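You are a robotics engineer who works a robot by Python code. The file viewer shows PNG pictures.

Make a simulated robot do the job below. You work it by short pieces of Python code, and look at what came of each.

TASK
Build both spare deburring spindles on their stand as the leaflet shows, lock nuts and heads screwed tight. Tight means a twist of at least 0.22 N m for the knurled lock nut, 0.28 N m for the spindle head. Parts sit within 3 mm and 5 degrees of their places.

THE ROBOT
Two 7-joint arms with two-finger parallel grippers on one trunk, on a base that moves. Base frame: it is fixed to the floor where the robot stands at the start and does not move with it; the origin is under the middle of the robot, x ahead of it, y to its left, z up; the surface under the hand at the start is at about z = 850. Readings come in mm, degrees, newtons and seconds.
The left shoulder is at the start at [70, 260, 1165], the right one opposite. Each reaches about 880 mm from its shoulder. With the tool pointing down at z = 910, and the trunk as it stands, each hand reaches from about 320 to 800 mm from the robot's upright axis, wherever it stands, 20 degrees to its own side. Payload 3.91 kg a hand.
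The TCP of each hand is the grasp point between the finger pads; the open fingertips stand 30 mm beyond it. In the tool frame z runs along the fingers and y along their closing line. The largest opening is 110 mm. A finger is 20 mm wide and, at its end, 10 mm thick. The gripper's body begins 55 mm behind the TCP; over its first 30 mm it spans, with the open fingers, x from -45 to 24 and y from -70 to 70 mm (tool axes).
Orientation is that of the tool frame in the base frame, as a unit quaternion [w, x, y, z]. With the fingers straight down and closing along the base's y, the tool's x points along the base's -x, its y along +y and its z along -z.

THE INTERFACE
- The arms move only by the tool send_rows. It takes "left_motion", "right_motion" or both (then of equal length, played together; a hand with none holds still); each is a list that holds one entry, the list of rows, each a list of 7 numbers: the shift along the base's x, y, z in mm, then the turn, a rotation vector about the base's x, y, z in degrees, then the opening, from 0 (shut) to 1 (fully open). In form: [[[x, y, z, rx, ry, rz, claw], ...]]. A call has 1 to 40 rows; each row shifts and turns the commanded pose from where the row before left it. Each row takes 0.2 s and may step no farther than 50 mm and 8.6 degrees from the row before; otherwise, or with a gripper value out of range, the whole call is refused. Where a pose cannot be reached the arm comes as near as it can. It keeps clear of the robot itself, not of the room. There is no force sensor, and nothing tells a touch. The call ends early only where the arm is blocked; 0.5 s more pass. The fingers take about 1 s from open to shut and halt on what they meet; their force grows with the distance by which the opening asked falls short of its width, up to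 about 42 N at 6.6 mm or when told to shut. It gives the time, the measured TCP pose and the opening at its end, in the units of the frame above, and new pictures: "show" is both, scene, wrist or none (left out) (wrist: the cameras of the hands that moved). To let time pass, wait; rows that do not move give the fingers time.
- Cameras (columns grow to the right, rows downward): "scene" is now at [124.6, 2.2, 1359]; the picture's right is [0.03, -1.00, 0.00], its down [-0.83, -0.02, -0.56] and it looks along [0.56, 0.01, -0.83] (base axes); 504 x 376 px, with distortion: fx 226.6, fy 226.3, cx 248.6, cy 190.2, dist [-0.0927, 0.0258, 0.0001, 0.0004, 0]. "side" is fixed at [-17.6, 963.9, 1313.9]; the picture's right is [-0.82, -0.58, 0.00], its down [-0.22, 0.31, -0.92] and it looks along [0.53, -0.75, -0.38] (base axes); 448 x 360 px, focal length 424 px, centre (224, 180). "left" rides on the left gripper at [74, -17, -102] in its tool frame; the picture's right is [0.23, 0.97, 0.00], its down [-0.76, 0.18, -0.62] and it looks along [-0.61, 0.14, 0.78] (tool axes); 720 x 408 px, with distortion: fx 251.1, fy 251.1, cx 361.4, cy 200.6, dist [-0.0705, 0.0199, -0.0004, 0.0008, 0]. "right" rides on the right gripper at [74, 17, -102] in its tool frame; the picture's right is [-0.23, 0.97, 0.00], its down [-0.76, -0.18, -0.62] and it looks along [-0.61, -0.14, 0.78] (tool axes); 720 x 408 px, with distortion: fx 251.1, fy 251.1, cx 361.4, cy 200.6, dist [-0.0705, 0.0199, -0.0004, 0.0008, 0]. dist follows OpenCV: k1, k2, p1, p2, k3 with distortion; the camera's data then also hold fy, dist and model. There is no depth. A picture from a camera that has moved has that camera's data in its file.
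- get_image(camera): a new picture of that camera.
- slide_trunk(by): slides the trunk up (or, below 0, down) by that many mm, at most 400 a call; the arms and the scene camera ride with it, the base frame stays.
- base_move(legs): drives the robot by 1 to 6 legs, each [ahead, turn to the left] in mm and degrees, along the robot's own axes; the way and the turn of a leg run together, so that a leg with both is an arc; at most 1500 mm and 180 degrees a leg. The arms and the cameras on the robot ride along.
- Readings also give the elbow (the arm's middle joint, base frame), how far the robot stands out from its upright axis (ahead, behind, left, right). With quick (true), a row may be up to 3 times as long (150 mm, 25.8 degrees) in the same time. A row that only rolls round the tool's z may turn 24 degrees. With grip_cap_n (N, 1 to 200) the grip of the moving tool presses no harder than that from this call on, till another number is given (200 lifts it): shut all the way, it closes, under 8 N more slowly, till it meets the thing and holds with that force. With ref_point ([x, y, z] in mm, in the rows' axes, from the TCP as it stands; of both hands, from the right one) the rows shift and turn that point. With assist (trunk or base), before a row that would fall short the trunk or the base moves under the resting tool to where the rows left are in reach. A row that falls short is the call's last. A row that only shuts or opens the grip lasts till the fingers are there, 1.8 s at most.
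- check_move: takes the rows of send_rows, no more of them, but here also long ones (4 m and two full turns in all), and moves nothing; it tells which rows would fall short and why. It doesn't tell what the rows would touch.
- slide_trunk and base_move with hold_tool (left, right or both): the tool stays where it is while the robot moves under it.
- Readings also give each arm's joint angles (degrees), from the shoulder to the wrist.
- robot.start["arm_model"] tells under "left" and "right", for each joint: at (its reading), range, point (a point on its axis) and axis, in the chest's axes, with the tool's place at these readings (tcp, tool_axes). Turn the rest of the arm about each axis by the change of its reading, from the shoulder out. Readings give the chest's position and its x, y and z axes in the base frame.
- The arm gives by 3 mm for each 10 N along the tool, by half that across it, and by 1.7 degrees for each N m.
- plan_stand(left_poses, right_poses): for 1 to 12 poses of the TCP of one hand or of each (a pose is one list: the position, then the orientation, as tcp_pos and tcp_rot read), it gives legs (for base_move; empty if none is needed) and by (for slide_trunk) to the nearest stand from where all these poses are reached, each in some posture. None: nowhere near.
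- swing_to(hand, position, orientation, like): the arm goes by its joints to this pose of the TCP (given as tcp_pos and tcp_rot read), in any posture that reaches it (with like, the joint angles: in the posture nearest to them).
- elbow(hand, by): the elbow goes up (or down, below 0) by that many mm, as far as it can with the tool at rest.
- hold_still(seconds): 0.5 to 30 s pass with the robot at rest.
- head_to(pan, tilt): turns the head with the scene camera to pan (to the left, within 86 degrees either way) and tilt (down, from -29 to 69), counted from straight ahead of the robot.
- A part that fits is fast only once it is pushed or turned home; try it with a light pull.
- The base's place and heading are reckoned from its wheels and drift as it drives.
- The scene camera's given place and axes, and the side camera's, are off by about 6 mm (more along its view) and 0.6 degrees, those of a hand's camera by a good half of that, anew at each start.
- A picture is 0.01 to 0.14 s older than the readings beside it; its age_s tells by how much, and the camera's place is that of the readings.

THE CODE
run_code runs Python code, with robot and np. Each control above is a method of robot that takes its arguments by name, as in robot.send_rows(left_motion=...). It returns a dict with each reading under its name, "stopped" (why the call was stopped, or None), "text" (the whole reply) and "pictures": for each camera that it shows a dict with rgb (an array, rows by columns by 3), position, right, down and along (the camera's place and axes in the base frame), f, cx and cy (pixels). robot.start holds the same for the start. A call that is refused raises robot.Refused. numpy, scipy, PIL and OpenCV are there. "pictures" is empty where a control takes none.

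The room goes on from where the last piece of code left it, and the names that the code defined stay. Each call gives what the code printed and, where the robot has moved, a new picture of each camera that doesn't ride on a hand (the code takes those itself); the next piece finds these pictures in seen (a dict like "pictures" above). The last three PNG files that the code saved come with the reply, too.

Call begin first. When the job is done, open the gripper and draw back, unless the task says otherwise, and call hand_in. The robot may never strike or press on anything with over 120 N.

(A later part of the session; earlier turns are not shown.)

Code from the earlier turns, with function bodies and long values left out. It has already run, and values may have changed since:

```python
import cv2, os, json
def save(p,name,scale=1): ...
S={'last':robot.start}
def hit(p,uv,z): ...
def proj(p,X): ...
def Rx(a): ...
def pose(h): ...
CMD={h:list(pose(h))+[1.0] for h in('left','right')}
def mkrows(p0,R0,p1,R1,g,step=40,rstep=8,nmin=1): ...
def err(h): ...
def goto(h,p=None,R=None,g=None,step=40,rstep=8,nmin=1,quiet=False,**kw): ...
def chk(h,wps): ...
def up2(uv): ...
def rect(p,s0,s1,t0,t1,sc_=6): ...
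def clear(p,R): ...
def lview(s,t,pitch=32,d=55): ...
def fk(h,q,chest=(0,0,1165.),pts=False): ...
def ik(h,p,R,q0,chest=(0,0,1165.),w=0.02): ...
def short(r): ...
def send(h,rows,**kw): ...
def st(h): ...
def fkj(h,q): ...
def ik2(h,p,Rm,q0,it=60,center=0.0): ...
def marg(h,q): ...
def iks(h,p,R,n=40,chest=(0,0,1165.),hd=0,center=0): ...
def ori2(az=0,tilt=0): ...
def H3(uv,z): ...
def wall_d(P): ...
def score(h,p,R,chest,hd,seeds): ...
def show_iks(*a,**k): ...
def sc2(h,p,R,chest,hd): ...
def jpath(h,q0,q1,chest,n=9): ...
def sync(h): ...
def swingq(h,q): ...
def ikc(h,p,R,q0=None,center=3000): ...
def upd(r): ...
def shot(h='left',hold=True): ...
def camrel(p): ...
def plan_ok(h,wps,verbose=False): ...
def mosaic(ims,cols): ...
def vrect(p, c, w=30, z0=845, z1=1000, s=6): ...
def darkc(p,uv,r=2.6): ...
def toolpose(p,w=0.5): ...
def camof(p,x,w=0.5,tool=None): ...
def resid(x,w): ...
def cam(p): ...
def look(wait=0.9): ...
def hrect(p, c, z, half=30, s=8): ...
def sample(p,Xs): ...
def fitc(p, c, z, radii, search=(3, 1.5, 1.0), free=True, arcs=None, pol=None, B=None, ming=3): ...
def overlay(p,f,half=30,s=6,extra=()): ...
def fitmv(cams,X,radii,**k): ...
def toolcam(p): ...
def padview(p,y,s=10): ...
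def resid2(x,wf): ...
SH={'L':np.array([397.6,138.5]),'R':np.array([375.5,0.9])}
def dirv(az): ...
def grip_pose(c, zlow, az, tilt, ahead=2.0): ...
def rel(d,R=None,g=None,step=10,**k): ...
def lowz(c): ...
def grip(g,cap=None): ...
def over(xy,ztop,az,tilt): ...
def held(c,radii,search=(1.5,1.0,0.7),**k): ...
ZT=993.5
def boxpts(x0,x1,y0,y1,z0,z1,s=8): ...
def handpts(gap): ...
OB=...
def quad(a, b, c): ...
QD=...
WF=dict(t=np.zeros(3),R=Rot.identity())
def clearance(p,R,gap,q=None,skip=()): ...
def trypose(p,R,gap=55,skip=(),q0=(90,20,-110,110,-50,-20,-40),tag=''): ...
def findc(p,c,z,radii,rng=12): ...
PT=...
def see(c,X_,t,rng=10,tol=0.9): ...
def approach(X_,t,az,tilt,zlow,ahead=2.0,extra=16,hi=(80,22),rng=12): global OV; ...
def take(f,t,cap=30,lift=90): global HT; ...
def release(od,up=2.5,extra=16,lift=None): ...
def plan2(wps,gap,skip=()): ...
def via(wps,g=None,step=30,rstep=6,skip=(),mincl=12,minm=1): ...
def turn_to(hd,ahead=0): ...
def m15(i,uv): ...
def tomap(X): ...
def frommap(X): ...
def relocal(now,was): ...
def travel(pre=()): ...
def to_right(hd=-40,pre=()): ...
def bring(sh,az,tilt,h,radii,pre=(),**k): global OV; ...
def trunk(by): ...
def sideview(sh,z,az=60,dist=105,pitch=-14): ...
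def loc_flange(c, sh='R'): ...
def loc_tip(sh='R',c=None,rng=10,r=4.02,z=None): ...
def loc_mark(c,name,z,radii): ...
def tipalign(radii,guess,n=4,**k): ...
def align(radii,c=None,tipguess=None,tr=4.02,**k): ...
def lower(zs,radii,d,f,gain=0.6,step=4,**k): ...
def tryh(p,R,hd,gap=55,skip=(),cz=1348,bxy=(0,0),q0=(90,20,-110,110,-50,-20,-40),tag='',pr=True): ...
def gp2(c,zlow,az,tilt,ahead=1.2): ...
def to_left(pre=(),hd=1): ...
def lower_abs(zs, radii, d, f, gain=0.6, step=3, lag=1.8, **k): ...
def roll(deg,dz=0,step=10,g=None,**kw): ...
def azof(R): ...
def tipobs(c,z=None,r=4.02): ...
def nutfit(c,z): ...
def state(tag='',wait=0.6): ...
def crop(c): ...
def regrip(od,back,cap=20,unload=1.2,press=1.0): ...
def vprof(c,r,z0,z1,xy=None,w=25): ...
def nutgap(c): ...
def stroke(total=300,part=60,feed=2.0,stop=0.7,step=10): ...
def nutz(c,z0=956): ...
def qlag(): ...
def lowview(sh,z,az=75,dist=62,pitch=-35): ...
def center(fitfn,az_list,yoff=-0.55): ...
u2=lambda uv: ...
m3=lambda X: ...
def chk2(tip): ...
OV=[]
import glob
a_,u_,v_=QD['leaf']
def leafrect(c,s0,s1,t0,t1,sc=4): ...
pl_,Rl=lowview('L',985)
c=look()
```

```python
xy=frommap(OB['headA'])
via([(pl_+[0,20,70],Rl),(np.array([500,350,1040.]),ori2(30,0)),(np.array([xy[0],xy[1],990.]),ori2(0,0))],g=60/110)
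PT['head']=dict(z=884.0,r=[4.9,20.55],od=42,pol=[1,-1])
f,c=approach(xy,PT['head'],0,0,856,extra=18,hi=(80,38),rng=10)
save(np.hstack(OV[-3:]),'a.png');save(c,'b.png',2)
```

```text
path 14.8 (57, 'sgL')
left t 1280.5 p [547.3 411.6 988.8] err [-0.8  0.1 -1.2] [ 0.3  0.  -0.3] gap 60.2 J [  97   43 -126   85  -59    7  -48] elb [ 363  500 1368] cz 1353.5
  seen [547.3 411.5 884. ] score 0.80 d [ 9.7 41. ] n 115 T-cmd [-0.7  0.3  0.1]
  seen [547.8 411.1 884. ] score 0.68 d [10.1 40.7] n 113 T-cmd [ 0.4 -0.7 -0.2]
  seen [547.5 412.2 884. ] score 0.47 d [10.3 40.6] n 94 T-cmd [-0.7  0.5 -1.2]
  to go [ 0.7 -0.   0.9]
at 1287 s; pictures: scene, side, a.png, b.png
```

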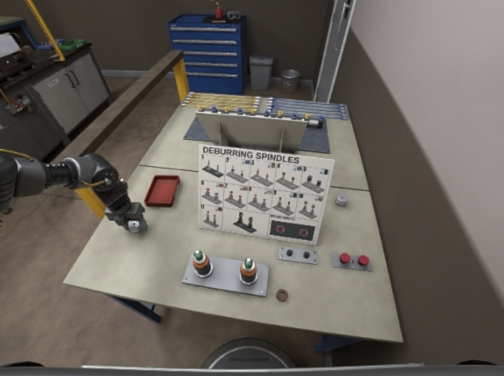

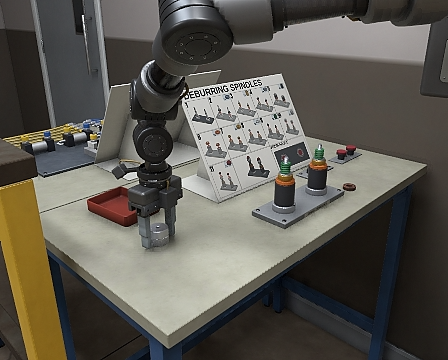

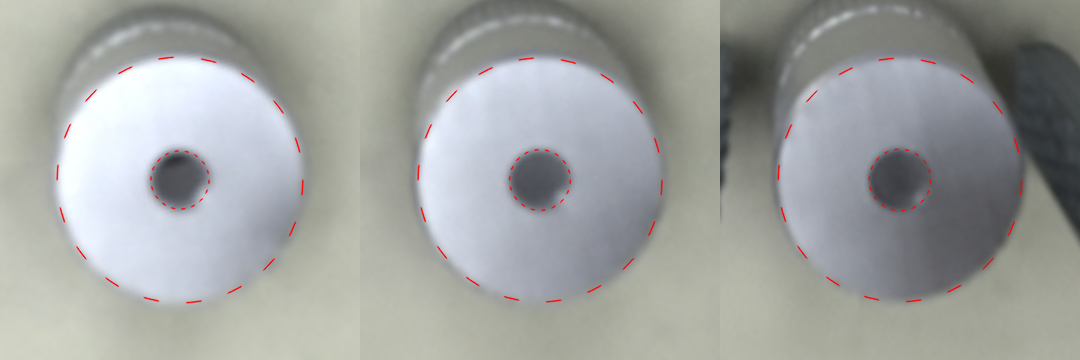

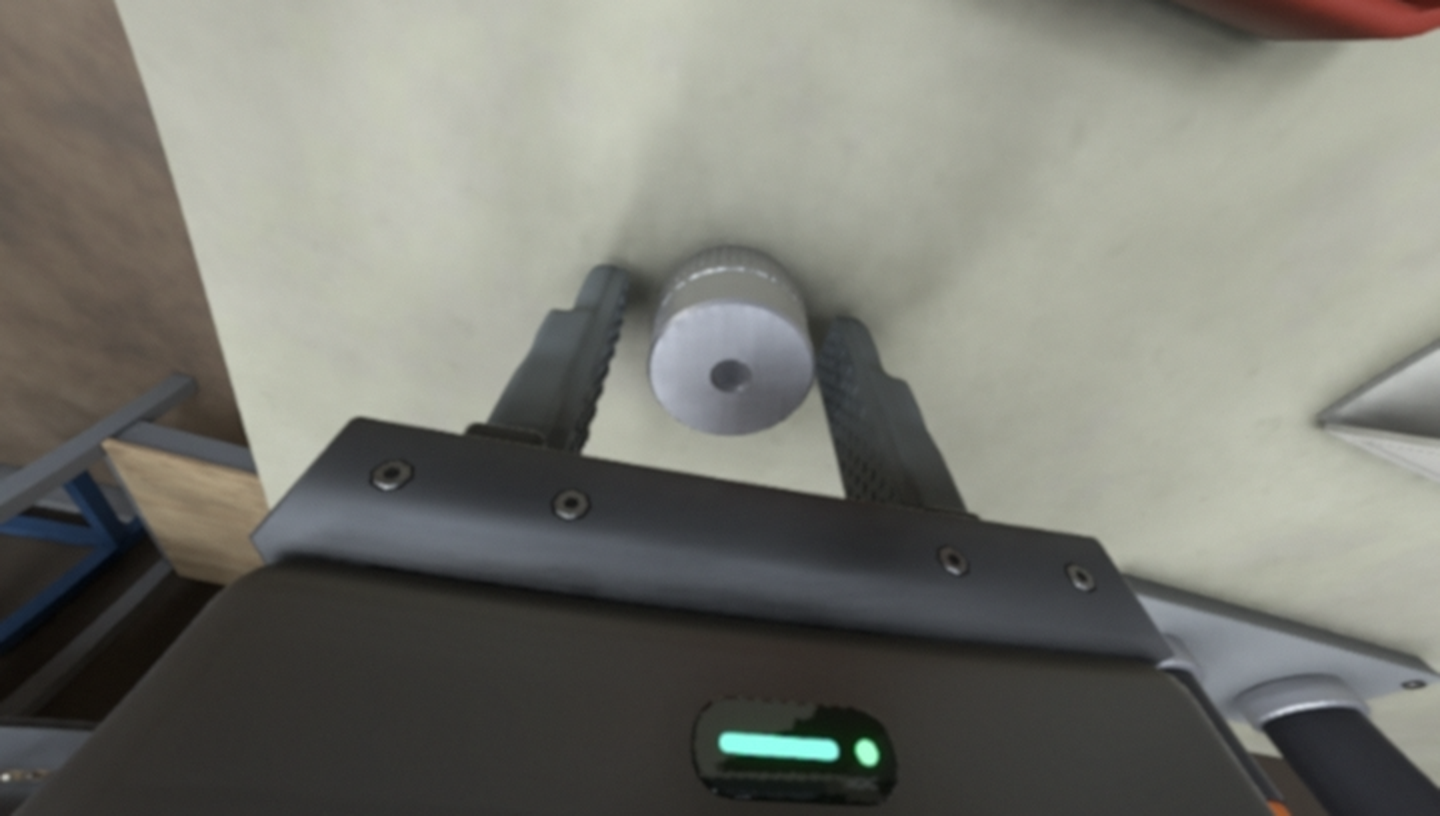

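```python
print([ (a,clearance(CMD['left'][0],ori2(a,0),56,None,('headA',))) for a in(0,45,90)])
def headfit(c,z=884.0,X_=None):
    X_=c['T'][:2] if X_ is None else X_
    X1,s_=findc(c,X_,z,[4.9,20.4],4)
    f=fitc(c,X1,z,[5.0,20.4],search=(1.2,0.8));OV.append(overlay(c,f));h=c['R'].inv().apply(f['c']-c['T'])
    print('   head',f['c'],'d',np.round(2*f['r'],1),'n',f['n'],'in tool',np.round(h,2).tolist(),'gap',c['gap']);f['h']=h;return f
OV=[]
grip(47/110);grip(0,10);c=look(0.5);f=headfit(c)
grip(54/110);roll(90,step=15);c=look();f=headfit(c)
grip(47/110);grip(0,10);c=look(0.5);f=headfit(c)
grip(54/110);roll(-90,step=15);c=look();f=headfit(c)
save(np.hstack(OV),'a.png')
```

```text
[(0, [(89, 'tray'), (91, 'table'), (165, 'leaf')]), (45, [(58, 'tray'), (91, 'table'), (150, 'post')]), (90, [(51, 'tray'), (91, 'table'), (172, 'post')])]
gap 47.8
gap 42.5
   head [548.3 412.5 884. ] d [10.3 40.5] n 115 in tool [0.38, -0.45, 0.42] gap 42.5
gap 54.2
   head [547.1 411.  884. ] d [10.4 42. ] n 95 in tool [-0.81, 1.01, 1.02] gap 54.2
gap 47.4
gap 42.4
   head [546.7 410.9 884. ] d [10.4 40.8] n 116 in tool [-0.56, -0.36, 1.97] gap 42.4
gap 54.2
   head [545.3 411.2 884. ] d [10.3 40.9] n 118 in tool [-0.92, -0.84, 1.49] gap 54.2
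at 1300 s; pictures: scene, side, a.png
```

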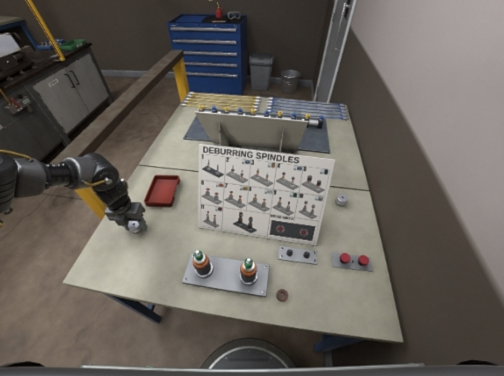

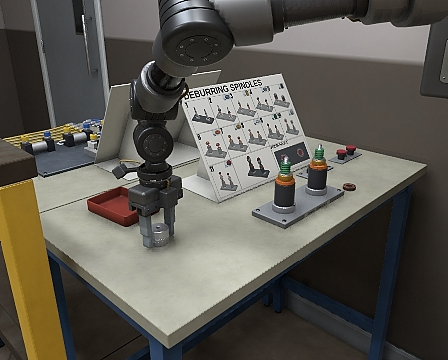

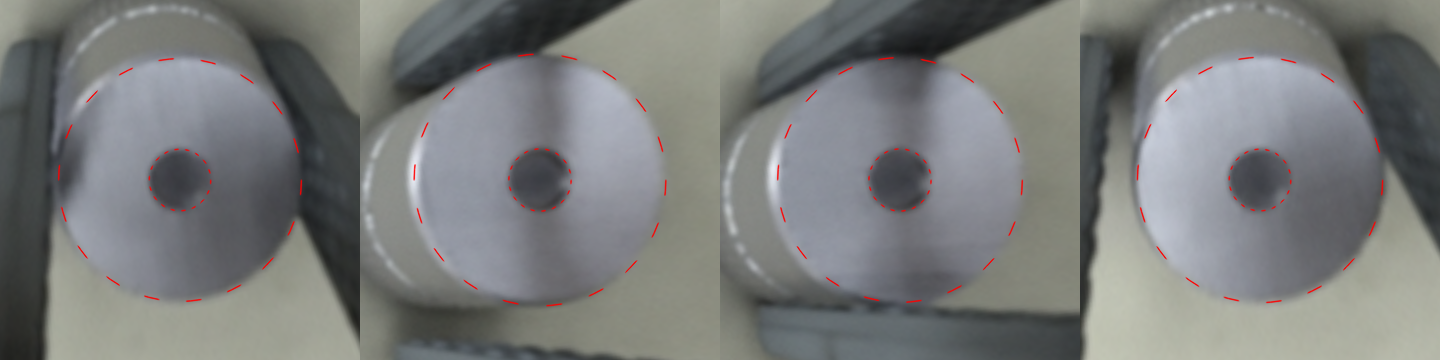

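```python
OV=[]
grip(47/110);grip(0,25);c=look(0.5);f=headfit(c);HT=f['h'].copy();print('tool tilt',(c['R']*ori2(0,0).inv()).as_rotvec(degrees=True))
RH=c['R']
rel([0,0,15],step=5,quiet=True);rel([0,0,170],step=25,quiet=True);del OB['headA']
c=look();f=headfit(c,c['T'][2]-HT[2])
xy=frommap(SH['L'])
via([(np.array([xy[0]+20,xy[1]+90,1075.]),ori2(20,0)),(np.array([*(xy-dirv(60)[:2]*42),1045.]),ori2(60,0))],mincl=10)
c=look();save(c,'b.png',2);save(np.hstack(OV),'a.png')
```

```text
gap 47.4
gap 42.0
   head [545.9 412.4 884. ] d [10.4 40.9] n 123 in tool [-1.42, -0.25, 1.41] gap 42.0
tool tilt [ 0.5  0.1 -0.1]
   head [ 546.6  411.6 1068.5] d [ 8.2 42.3] n 106 in tool [-0.66, -0.58, 1.42] gap 42.0
path 11.6 (29, 'shL')
left t 1311.1 p [ 373.   103.  1043.8] err [-1.6 -2.4 -1.2] [ 0.3  0.4 -0.3] gap 42.0 J [  98   12 -111  127  -70   -5   83] elb [ 442  311 1393] cz 1352.9
at 1312 s; pictures: scene, side, b.png, a.png
```

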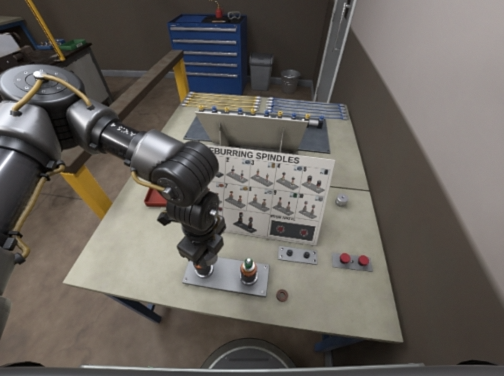

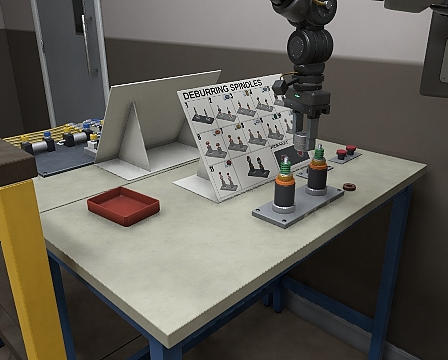

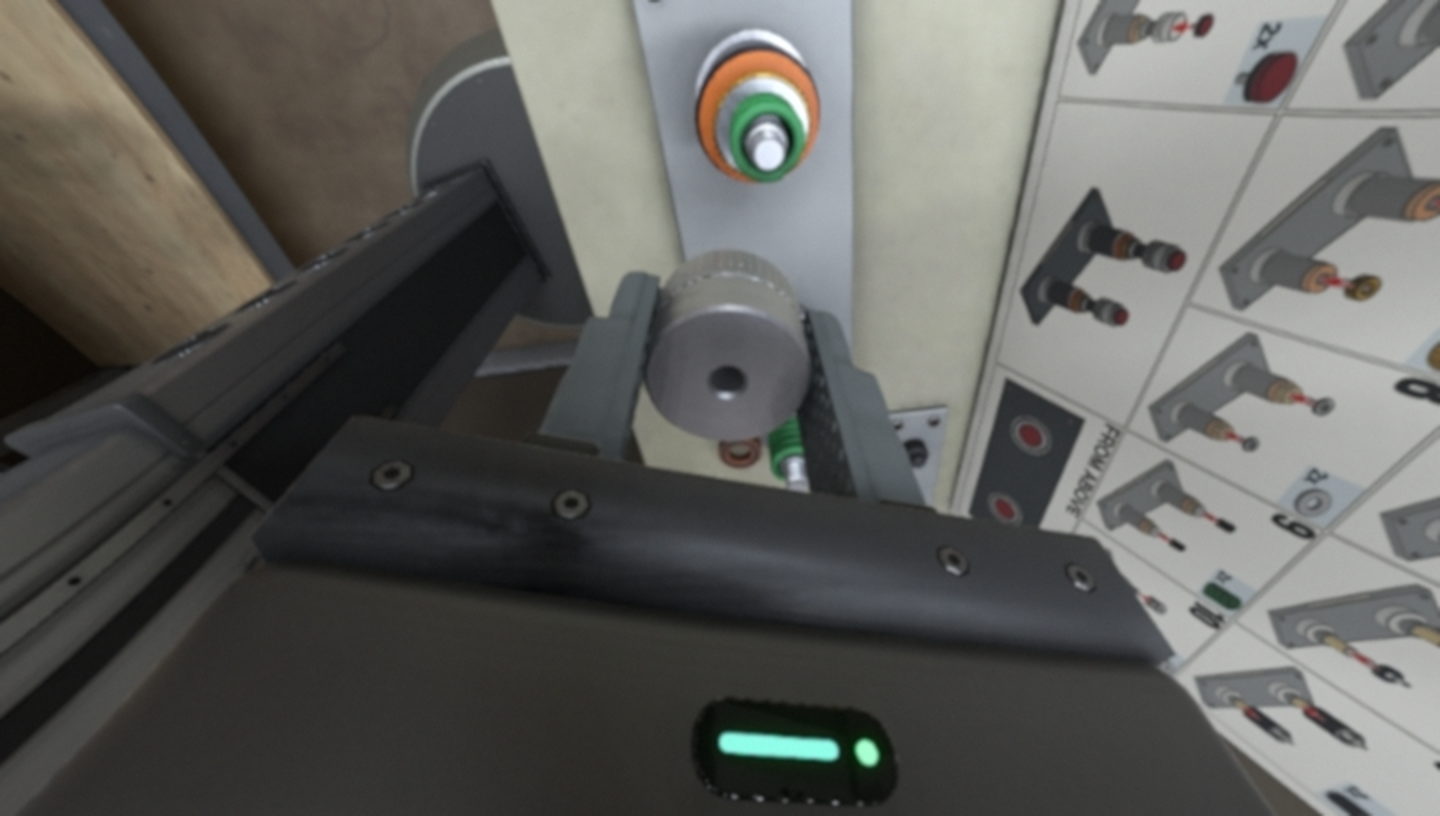

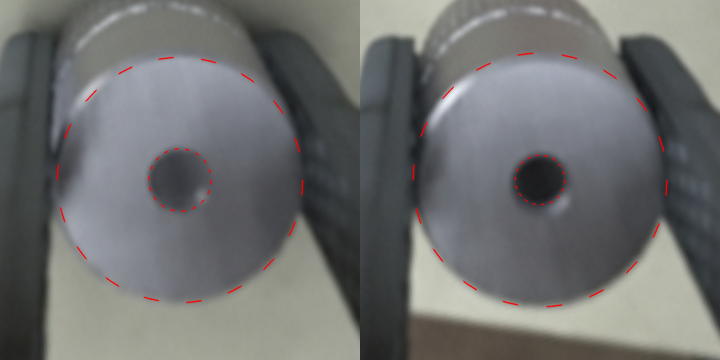

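```python
def covfit(c,xy,lim=-0.2,sr=(2,1,0.7)):
    o=c['position'];u=(o[:2]-xy[:2])/np.linalg.norm(o[:2]-xy[:2]);near=lambda U:U[:2]@u>lim
    return fitc(c,xy,934.2,[22.0],search=sr,free=False,pol=[(-1,0,1)],arcs=[near])
def tipfit(c,xy,rng=6):
    X1,s_=findc(c,xy,ZT,[4.02],rng);ft=max([fitc(c,X1,ZT,[4.02],search=(1,0.6),free=False,pol=pl) for pl in(None,[-1])],key=lambda x:x['n']);ft['s']=s_;return ft
OV=[]
ft=tipfit(c,xy);fc=covfit(c,ft['c']);print(ft['c'],ft['n'],ft['s'],fc['c'],fc['n'],'tip-cover',ft['c'][:2]-fc['c'][:2]);OV+=[overlay(c,ft),overlay(c,fc)]
rel([*(dirv(60)[:2]*12),-3],quiet=True);c=look()
ft=tipfit(c,ft['c']);fc=covfit(c,ft['c']);print(ft['c'],ft['n'],ft['s'],fc['c'],fc['n'],'tip-cover',ft['c'][:2]-fc['c'][:2]);OV+=[overlay(c,ft),overlay(c,fc)]
DTC=ft['c'][:2]-fc['c'][:2]
f=headfit(c,c['T'][2]-HT[2])
save(np.hstack(OV),'a.png')
```

```text
[395.6 141.4 993.5] 67 0.87320566 [395.2 142.  934.2] 29 tip-cover [ 0.4 -0.6]
[394.8 142.3 993.5] 66 0.85635036 [394.6 143.2 934.2] 26 tip-cover [ 0.3 -0.9]
   head [ 378.7  115.6 1041.2] d [ 8.4 41.9] n 69 in tool [-0.48, -0.5, 1.42] gap 42.0
at 1314 s; pictures: scene, side, a.png
```

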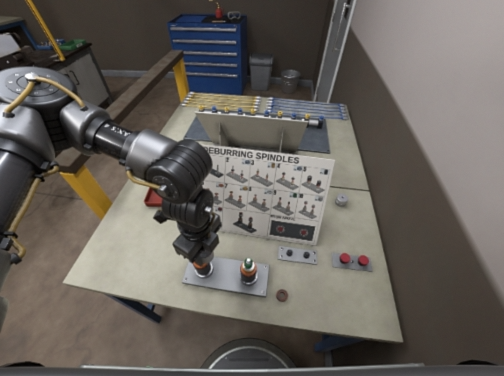

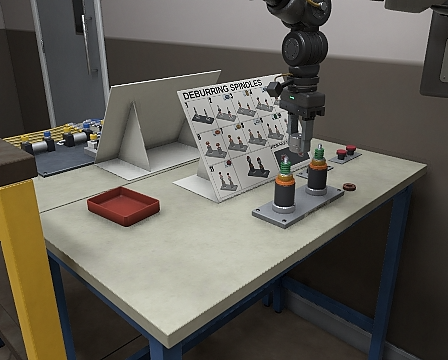

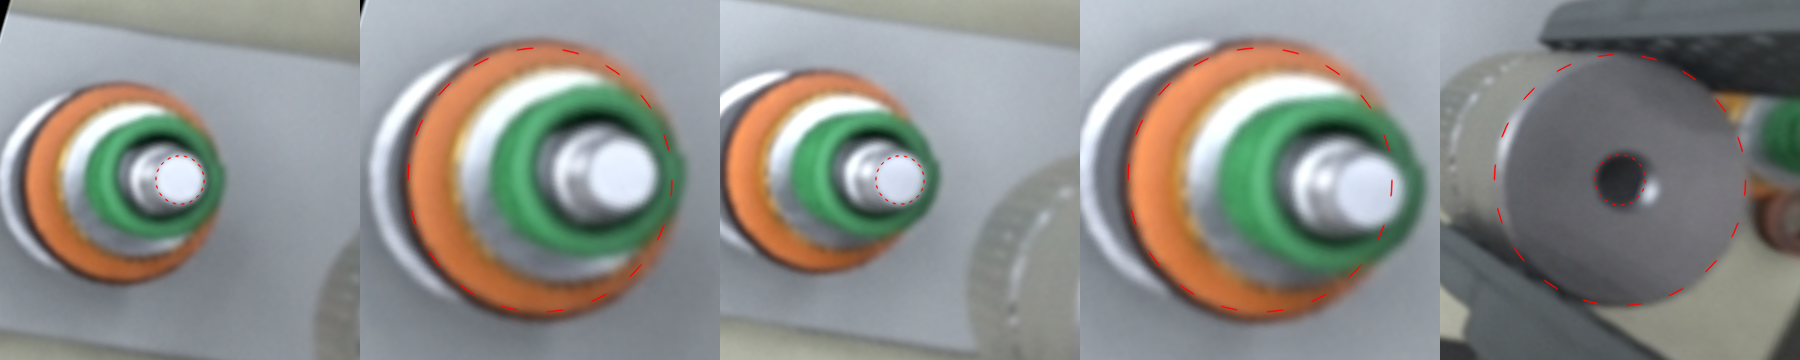

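```python
HT=np.array([-0.8,-0.5,1.4]);HB=HT+RH.inv().apply([0,0,-34.]);print(HB)
def headalign(tag=''):
    c=look();hb=c['T']+c['R'].apply(HB);fc=covfit(c,hb,lim=0.0);tip=fc['c'][:2]+DTC;d=tip-hb[:2]
    o=c['position'];u=(o[:2]-hb[:2])/np.linalg.norm(o[:2]-hb[:2]);t=np.array([-u[1],u[0]])
    fb=fitc(c,hb,hb[2],[21.3],search=(1.5,0.8),free=False,arcs=[lambda U:U[:2]@u>0.45])
    OV.append(overlay(c,fc,half=35,s=5,extra=[(hit(c,proj(c,fb['c'])[0],934.2),21.3*(o[2]-934.2)/(o[2]-hb[2]))]))
    print(tag,'az %.0f J7 %.0f'%(azof(c['R']),c['J'][6]),'bottom',hb,'cover',fc['c'][:2],fc['n'],'d',np.round(d,2).tolist(),'depth %.2f lat %.2f'%(d@u,d@t),'| rim off',np.round([(fb['c']-hb)[:2]@u,(fb['c']-hb)[:2]@t],2).tolist(),fb['n'],'T-cmd',c['T']-CMD['left'][0])
    return dict(d=d,u=u,t=t,c=c,hb=hb,n=fc['n'])
OV=[]
hb=c['T']+c['R'].apply(HB);rel(np.r_[ft['c'][:2],998]-hb,step=8,quiet=True)
a1=headalign();roll(-15,step=15);a1=headalign();roll(90,step=15);a2=headalign()
save(np.hstack(OV),'a.png');save(a2['c'],'b.png',2)
```

```text
[-0.7 -0.2 35.4]
 az 60 J7 74 bottom [395.9 142.1 998.7] cover [395.6 142.3] 31 d [0.0, -0.71] depth -0.67 lat -0.21 | rim off [-0.2, 0.12] 25 T-cmd [-0.  -0.2  1.3]
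 az 45 J7 59 bottom [395.4 142.4 998.3] cover [395.6 142.4] 31 d [0.48, -0.87] depth -0.49 lat -0.86 | rim off [-0.19, 0.07] 25 T-cmd [-0.5 -0.1  0.9]
 az 135 J7 148 bottom [396.5 142.1 998.2] cover [395.6 142.6] 28 d [-0.63, -0.33] depth 0.36 lat 0.61 | rim off [-0.25, -0.07] 21 T-cmd [-0.4  0.3  0.8]
at 1320 s; pictures: scene, side, a.png, b.png
```

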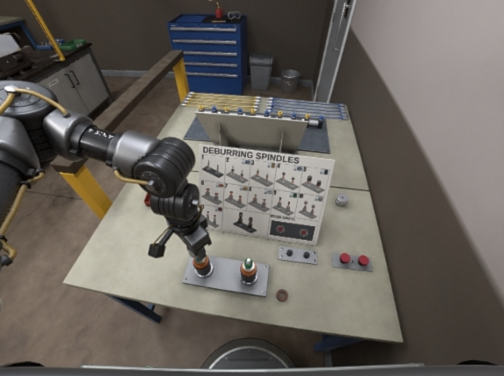

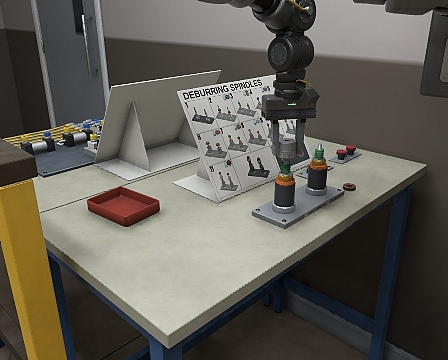

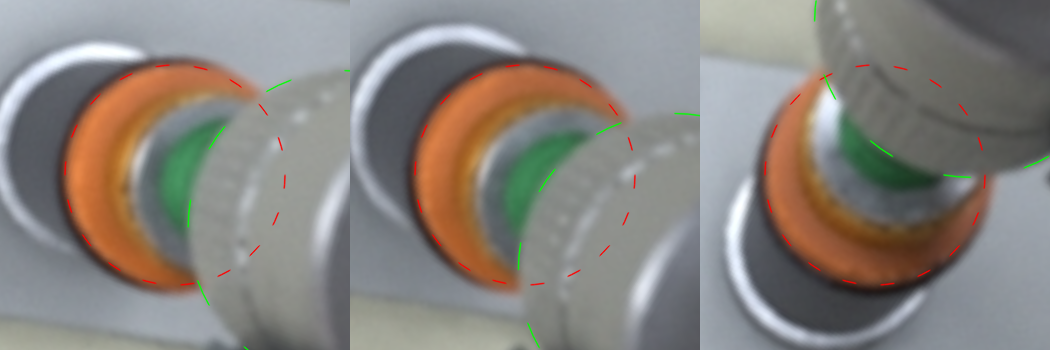

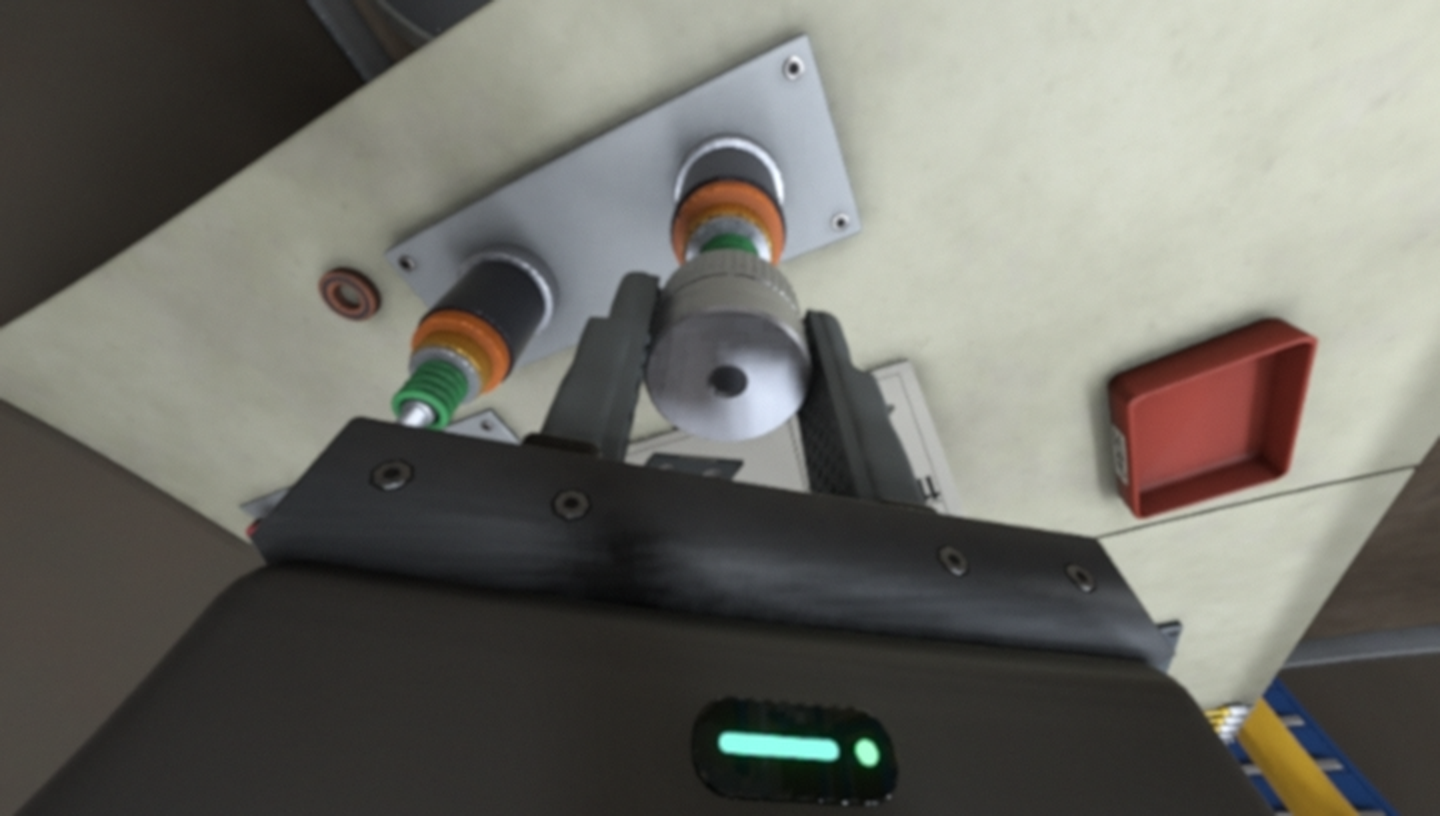

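```python
OV=[]
rel([-0.5,-0.3,-3.5],step=3,quiet=True);a=headalign()
z0=(a['c']['T']-CMD['left'][0])[2]
for i in range(4):
    dd=0.5*a['d'] if np.linalg.norm(a['d'])>0.5 else np.zeros(2)
    rel([*dd,-2.5],step=2.5,quiet=True);a=headalign()
    lag=(a['c']['T']-CMD['left'][0])[2]-0.9
    if lag>1.8: print('stop',lag);break
f=headfit(a['c'],a['c']['T'][2]-HT[2]);OV.pop()
save(mosaic(OV,3),'a.png')
```

```text
az 135 J7 148 bottom [396.2 140.5 993.9] cover [395.7 141.5] 29 d [-0.21, 0.11] depth 0.23 lat 0.02 | rim off [-0.24, -0.03] 21 T-cmd [-0.3 -1.   0.1]
 az 135 J7 148 bottom [396.9 141.6 991.4] cover [395.9 142.2] 32 d [-0.66, -0.22] depth 0.44 lat 0.54 | rim off [-0.35, 0.09] 23 T-cmd [0.4 0.1 0. ]
 az 135 J7 148 bottom [396.  141.8 990.4] cover [395.8 142.5] 30 d [0.11, -0.21] depth -0.20 lat 0.12 | rim off [-0.27, 0.16] 22 T-cmd [-0.2  0.4  1.5]
 az 135 J7 148 bottom [396.3 142.3 987.2] cover [395.6 142.8] 30 d [-0.32, -0.34] depth 0.10 lat 0.46 | rim off [-0.38, 0.07] 23 T-cmd [-0.1  0.8  0.9]
 az 135 J7 148 bottom [396.3 142.3 987.2] cover [395.6 142.8] 34 d [-0.35, -0.38] depth 0.10 lat 0.51 | rim off [-0.34, 0.14] 24 T-cmd [-0.1  0.8  3.3]
stop 2.413291288857954
   head [ 396.5  141.9 1021.2] d [10.3 40.9] n 120 in tool [-1.26, -0.38, 1.4] gap 41.9
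at 1328 s; pictures: scene, side, a.png
```

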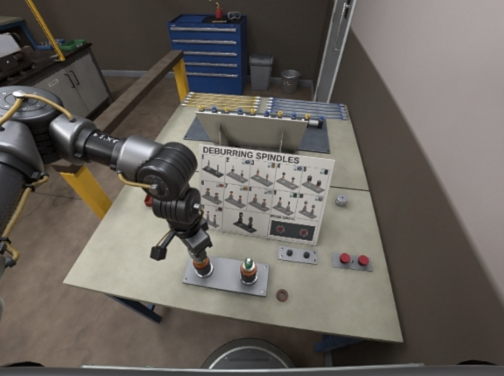

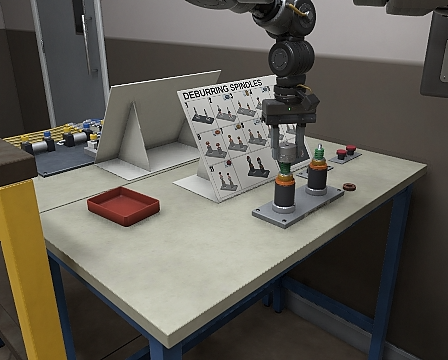

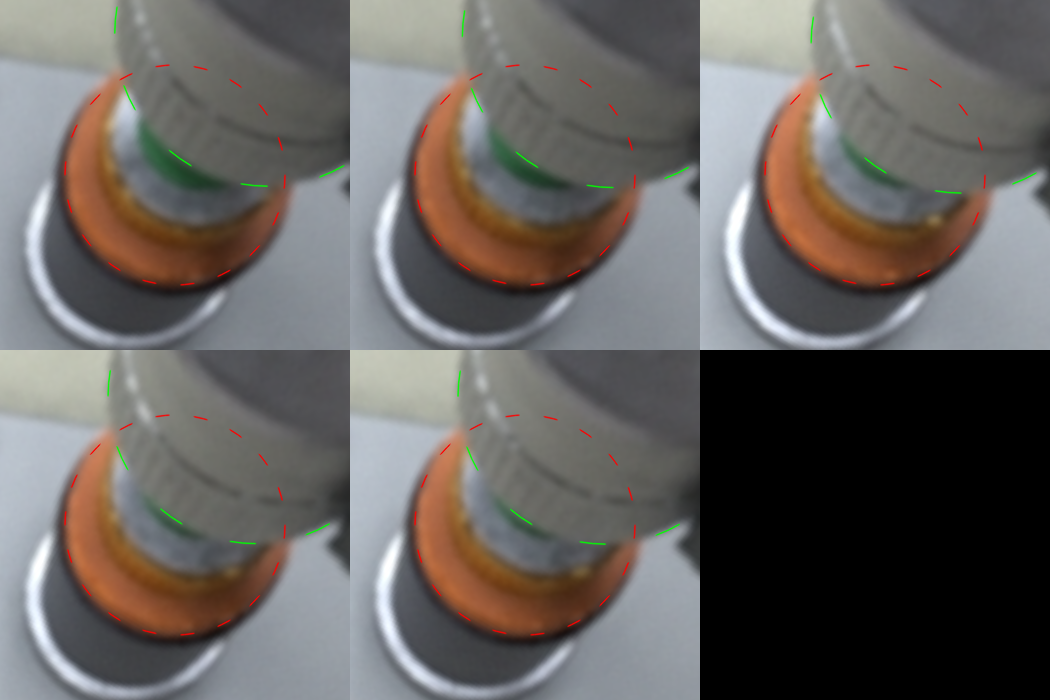

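```python
def headz(c,z0):
    o=c['position'];xy=c['T'][:2];u=(o[:2]-xy)/np.linalg.norm(o[:2]-xy)
    fc=covfit(c,xy,lim=0.0);ax=fc['c'][:2]+DTC
    X1,s_=findc(c,xy,z0,[4.9,20.4],5);fn=fitc(c,X1,z0,[5.1,20.4],search=(1.0,0.7),free=False)
    v=fn['c']-o;t=((ax-o[:2])@u)/(v[:2]@u);zn=o[2]+t*v[2];t2=((fc['c'][:2]-o[:2])@u)/(v[:2]@u)
    print('   head top %.1f (by cover alone %.1f; n %d,%d)'%(zn,o[2]+t2*v[2],fc['n'],fn['n']),'axis in tool',c['R'].inv().apply(np.r_[ax,zn]-c['T']));OV.extend([overlay(c,fc),overlay(c,fn)]);return zn
def crop(c): return cv2.resize(np.rot90(c['rgb'],2)[180:330,280:430],None,fx=2.4,fy=2.4,interpolation=cv2.INTER_CUBIC)
OV=[];CR=[]
zh=headz(a['c'],1021.2)
c=stroke(300,60,feed=0,stop=0.7);zh=headz(c,1020.5)
save(mosaic(CR,3),'a.png');save(mosaic(OV,4),'b.png')
```

```text
head top 1021.9 (by cover alone 1022.8; n 32,123) axis in tool [-0.8 -0.8  0.7]
60 az 75 J7 88 lag -0.25 tilt [0.07, 0.19] T [ 395.2  142.1 1022.9] T-cmd [-0.8 -0.1  3.7] gap 42.1
120 az 15 J7 29 lag -0.32 tilt [0.3, -0.2] T [ 395.7  141.7 1022.5] T-cmd [-0.3 -0.6  3.3] gap 42.1
180 az -45 J7 -31 lag -0.02 tilt [0.2, -0.19] T [ 395.1  141.7 1022.1] T-cmd [-0.9 -0.6  2.9] gap 42.1
240 az -105 J7 -92 lag -0.18 tilt [-0.32, -0.2] T [ 395.6  142.5 1022.1] T-cmd [-0.5  0.2  2.8] gap 42.1
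300 az -165 J7 -151 lag -0.05 tilt [-0.14, -0.03] T [ 395.6  142.4 1021.5] T-cmd [-0.4  0.2  2.2] gap 42.1
   head top 1021.8 (by cover alone 1021.5; n 32,125) axis in tool [-0.3 -1.1 -0.3]
at 1339 s; pictures: scene, side, a.png, b.png
```

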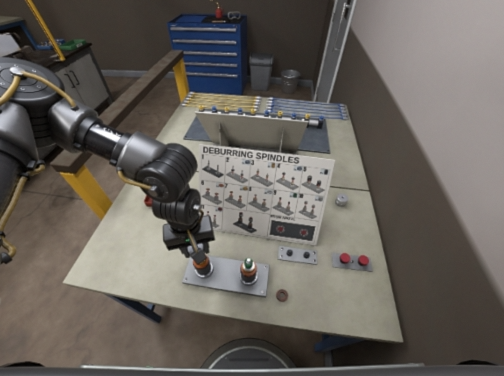

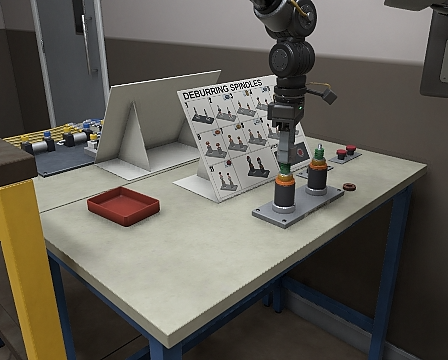

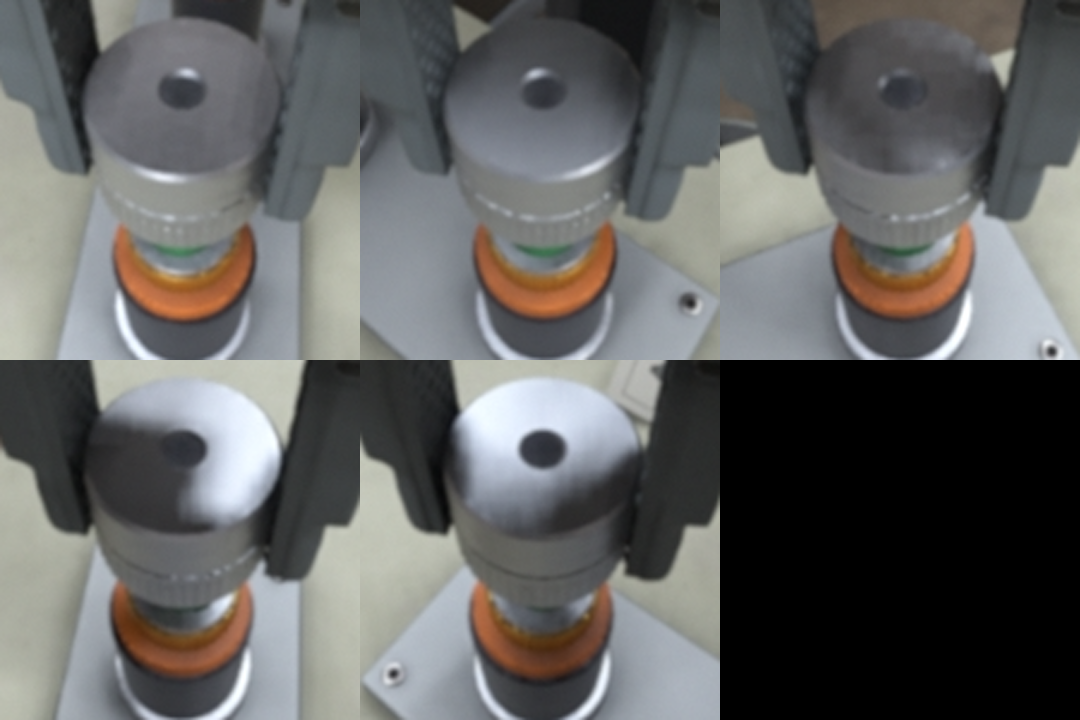

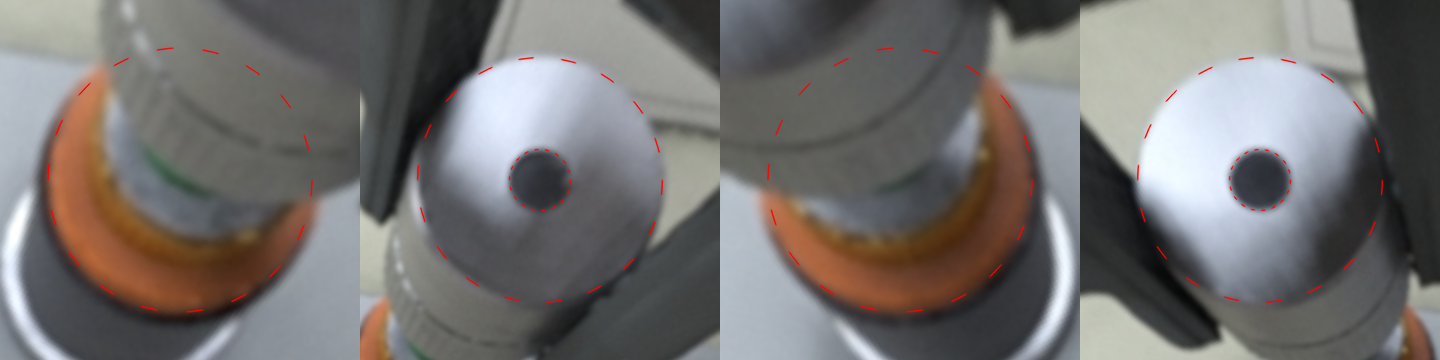

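```python
OV=[];CR=[]
for k in range(2):
    c0=regrip(43,300,cap=22,unload=1.2 if k==0 else 0.8,press=2.0);zh=headz(c0,zh-1)
    c=stroke(300,100,feed=0,stop=0.6)
    if c['lag']>0.6: break
save(mosaic(CR,3),'a.png');save(mosaic(OV,4),'b.png')
```

```text
gap 55.1
open az 135 J7 147 lag -0.14 tilt [-0.4, 0.51] T [ 394.9  141.7 1020.4] T-cmd [-1.1 -0.6 -0.1] gap 55.1
gap 47.5
gap 42.4
   head top 1021.1 (by cover alone 1022.1; n 29,114) axis in tool [-0.3 -0.3 -0.7]
100 az 35 J7 48 lag -0.19 tilt [0.36, -0.01] T [ 396.1  142.2 1020.5] T-cmd [ 0.1 -0.1  2.1] gap 42.4
200 az -65 J7 -52 lag -0.17 tilt [-0.08, -0.36] T [ 395.6  141.1 1020.1] T-cmd [-0.4 -1.2  1.7] gap 42.4
300 az -165 J7 -152 lag -0.25 tilt [-0.35, 0.07] T [ 395.9  142.1 1019.4] T-cmd [-0.1 -0.2  1. ] gap 42.4
gap 55.3
open az 135 J7 147 lag -0.21 tilt [-0.66, 0.5] T [ 394.7  141.1 1019.7] T-cmd [-1.3 -1.1  0.4] gap 55.3
gap 47.3
gap 42.4
   head top 1020.3 (by cover alone 1021.3; n 29,118) axis in tool [-0.7  0.2 -0.7]
100 az 35 J7 48 lag -0.20 tilt [0.35, 0.03] T [ 396.1  141.1 1019.1] T-cmd [ 0.1 -1.2  1.9] gap 42.6
200 az -65 J7 -51 lag -0.10 tilt [0.09, -0.41] T [ 396.2  142.2 1018.7] T-cmd [ 0.2 -0.1  1.4] gap 42.6
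300 az -165 J7 -152 lag -0.24 tilt [-0.29, -0.04] T [ 396.3  142.1 1018.7] T-cmd [ 0.3 -0.2  1.5] gap 42.6
at 1372 s; pictures: scene, side, a.png, b.png
```

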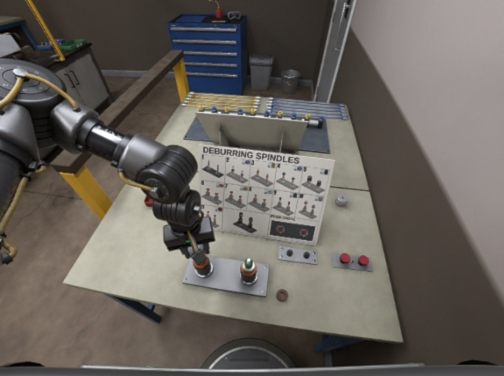

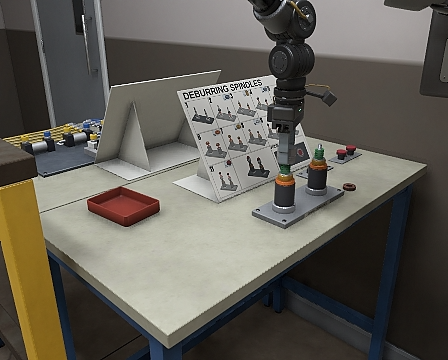

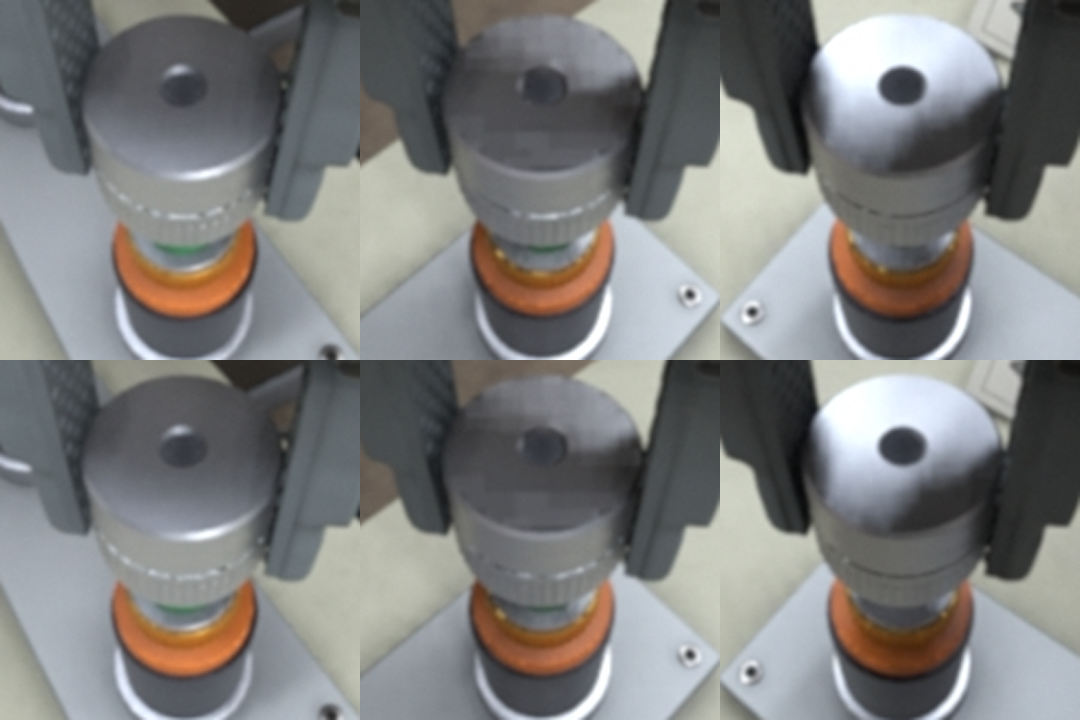

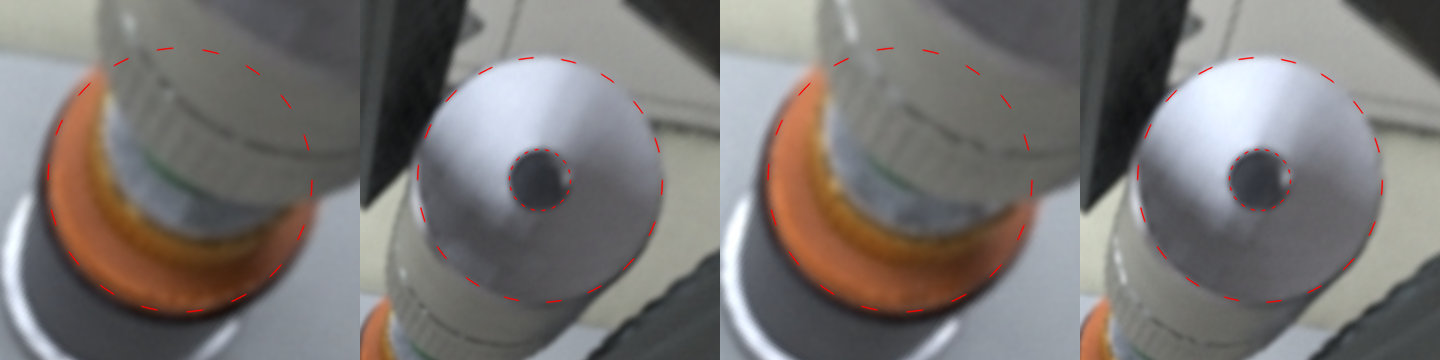

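```python
def stroke2(total=300,part=75,stop=0.25,step=12):
    done=0;g0=S['last']['left_finger_gap']
    while done<total-1e-6:
        a=min(part,total-done);roll(-a,step=step);done+=a
        c=state('%d'%done,wait=0.5);CR.append(crop(c));c['bot']=c['lag']>stop or abs(c['gap']-g0)>0.45
        if c['bot']: print('bottomed?');break
    return c
OV=[];CR=[]
for k in range(4):
    c0=regrip(43,300,cap=22,unload=1.0,press=1.7);zh=headz(c0,zh-0.8)
    c=stroke2()
    if c['bot']: break
save(mosaic(CR[-6:],3),'a.png')
```

```text
gap 55.5
open az 135 J7 147 lag -0.30 tilt [-0.49, 0.47] T [ 395.4  141.8 1017.7] T-cmd [-0.7 -0.5 -0.6] gap 55.5
gap 47.5
gap 42.0
   head top 1018.7 (by cover alone 1019.6; n 31,110) axis in tool [-0.6 -0.5 -1. ]
75 az 60 J7 73 lag -0.17 tilt [0.17, 0.11] T [ 395.3  142.  1017.6] T-cmd [-0.7 -0.2  1. ] gap 42.0
150 az -15 J7 -1 lag -0.04 tilt [0.15, -0.29] T [ 395.3  141.9 1016.5] T-cmd [-0.7 -0.3 -0.1] gap 42.0
225 az -90 J7 -76 lag 0.06 tilt [-0.12, -0.23] T [ 395.3  142.2 1016.4] T-cmd [-0.7 -0.1 -0.1] gap 42.0
300 az -165 J7 -152 lag -0.25 tilt [-0.19, 0.07] T [ 395.4  142.7 1015.3] T-cmd [-0.6  0.4 -1.2] gap 42.0
gap 55.3
open az 135 J7 147 lag -0.04 tilt [-0.45, 0.53] T [ 395.6  141.3 1017.4] T-cmd [-0.4 -1.  -0.2] gap 55.3
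gap 47.2
gap 42.1
   head top 1017.6 (by cover alone 1018.5; n 34,114) axis in tool [-0.8  0.3 -0.2]
75 az 60 J7 73 lag -0.11 tilt [0.23, 0.25] T [ 395.2  141.  1017.4] T-cmd [-0.8 -1.2  1.6] gap 42.0
150 az -15 J7 -1 lag 0.26 tilt [0.19, -0.34] T [ 395.8  142.2 1015.6] T-cmd [-0.2 -0.1 -0.3] gap 42.0
bottomed?
at 1404 s; pictures: scene, side, a.png
```

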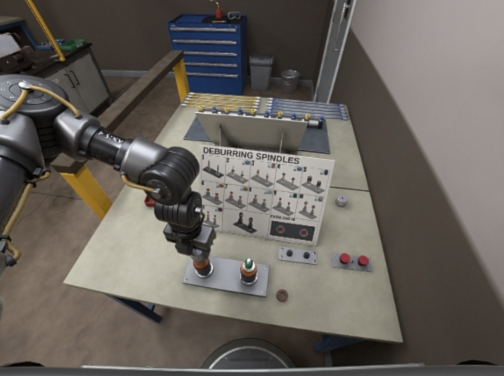

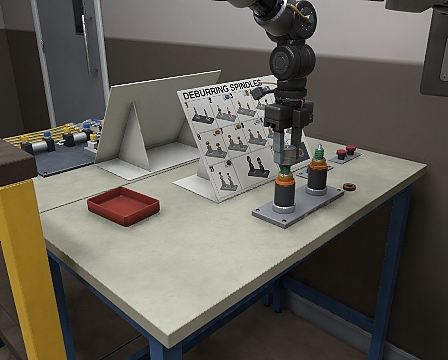

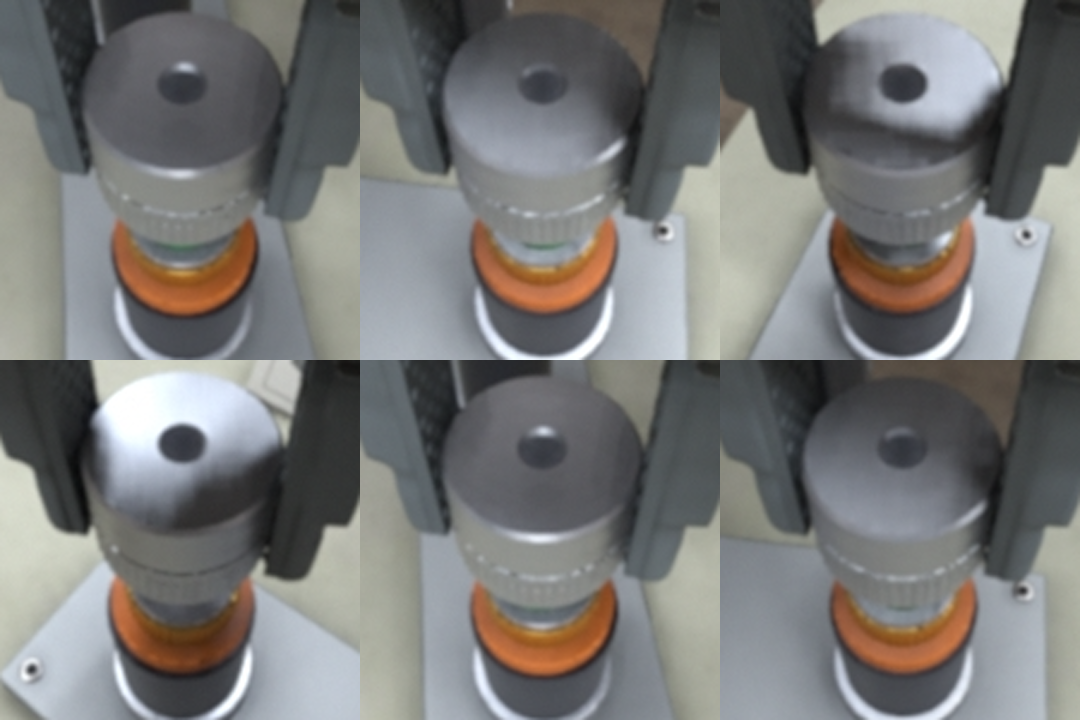

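```python
CR=[]
rel([0,0,-1.0],quiet=True)
c=stroke2(150,30,stop=0.6,step=10)
zh=headz(c,1016.5)
save(mosaic(CR[-6:],3),'a.png')
```

```text
30 az -45 J7 -32 lag -0.00 tilt [0.12, -0.36] T [ 396.1  142.4 1016.6] T-cmd [0.1 0.1 1.7] gap 42.0
60 az -75 J7 -61 lag 0.24 tilt [-0.09, -0.34] T [ 396.1  142.5 1016.2] T-cmd [0.1 0.2 1.4] gap 42.0
90 az -105 J7 -91 lag 0.07 tilt [-0.28, -0.27] T [ 396.9  143.  1015.5] T-cmd [0.9 0.7 0.6] gap 42.0
120 az -134 J7 -121 lag 0.55 tilt [-0.25, -0.24] T [ 396.3  142.5 1016.4] T-cmd [0.3 0.2 1.5] gap 42.0
150 az -165 J7 -152 lag 0.25 tilt [-0.18, 0.05] T [ 396.2  143.2 1016. ] T-cmd [0.1 0.9 1.1] gap 42.0
   head top 1017.4 (by cover alone 1017.1; n 33,125) axis in tool [-0.1 -1.2 -1.4]
at 1412 s; pictures: scene, side, a.png
```

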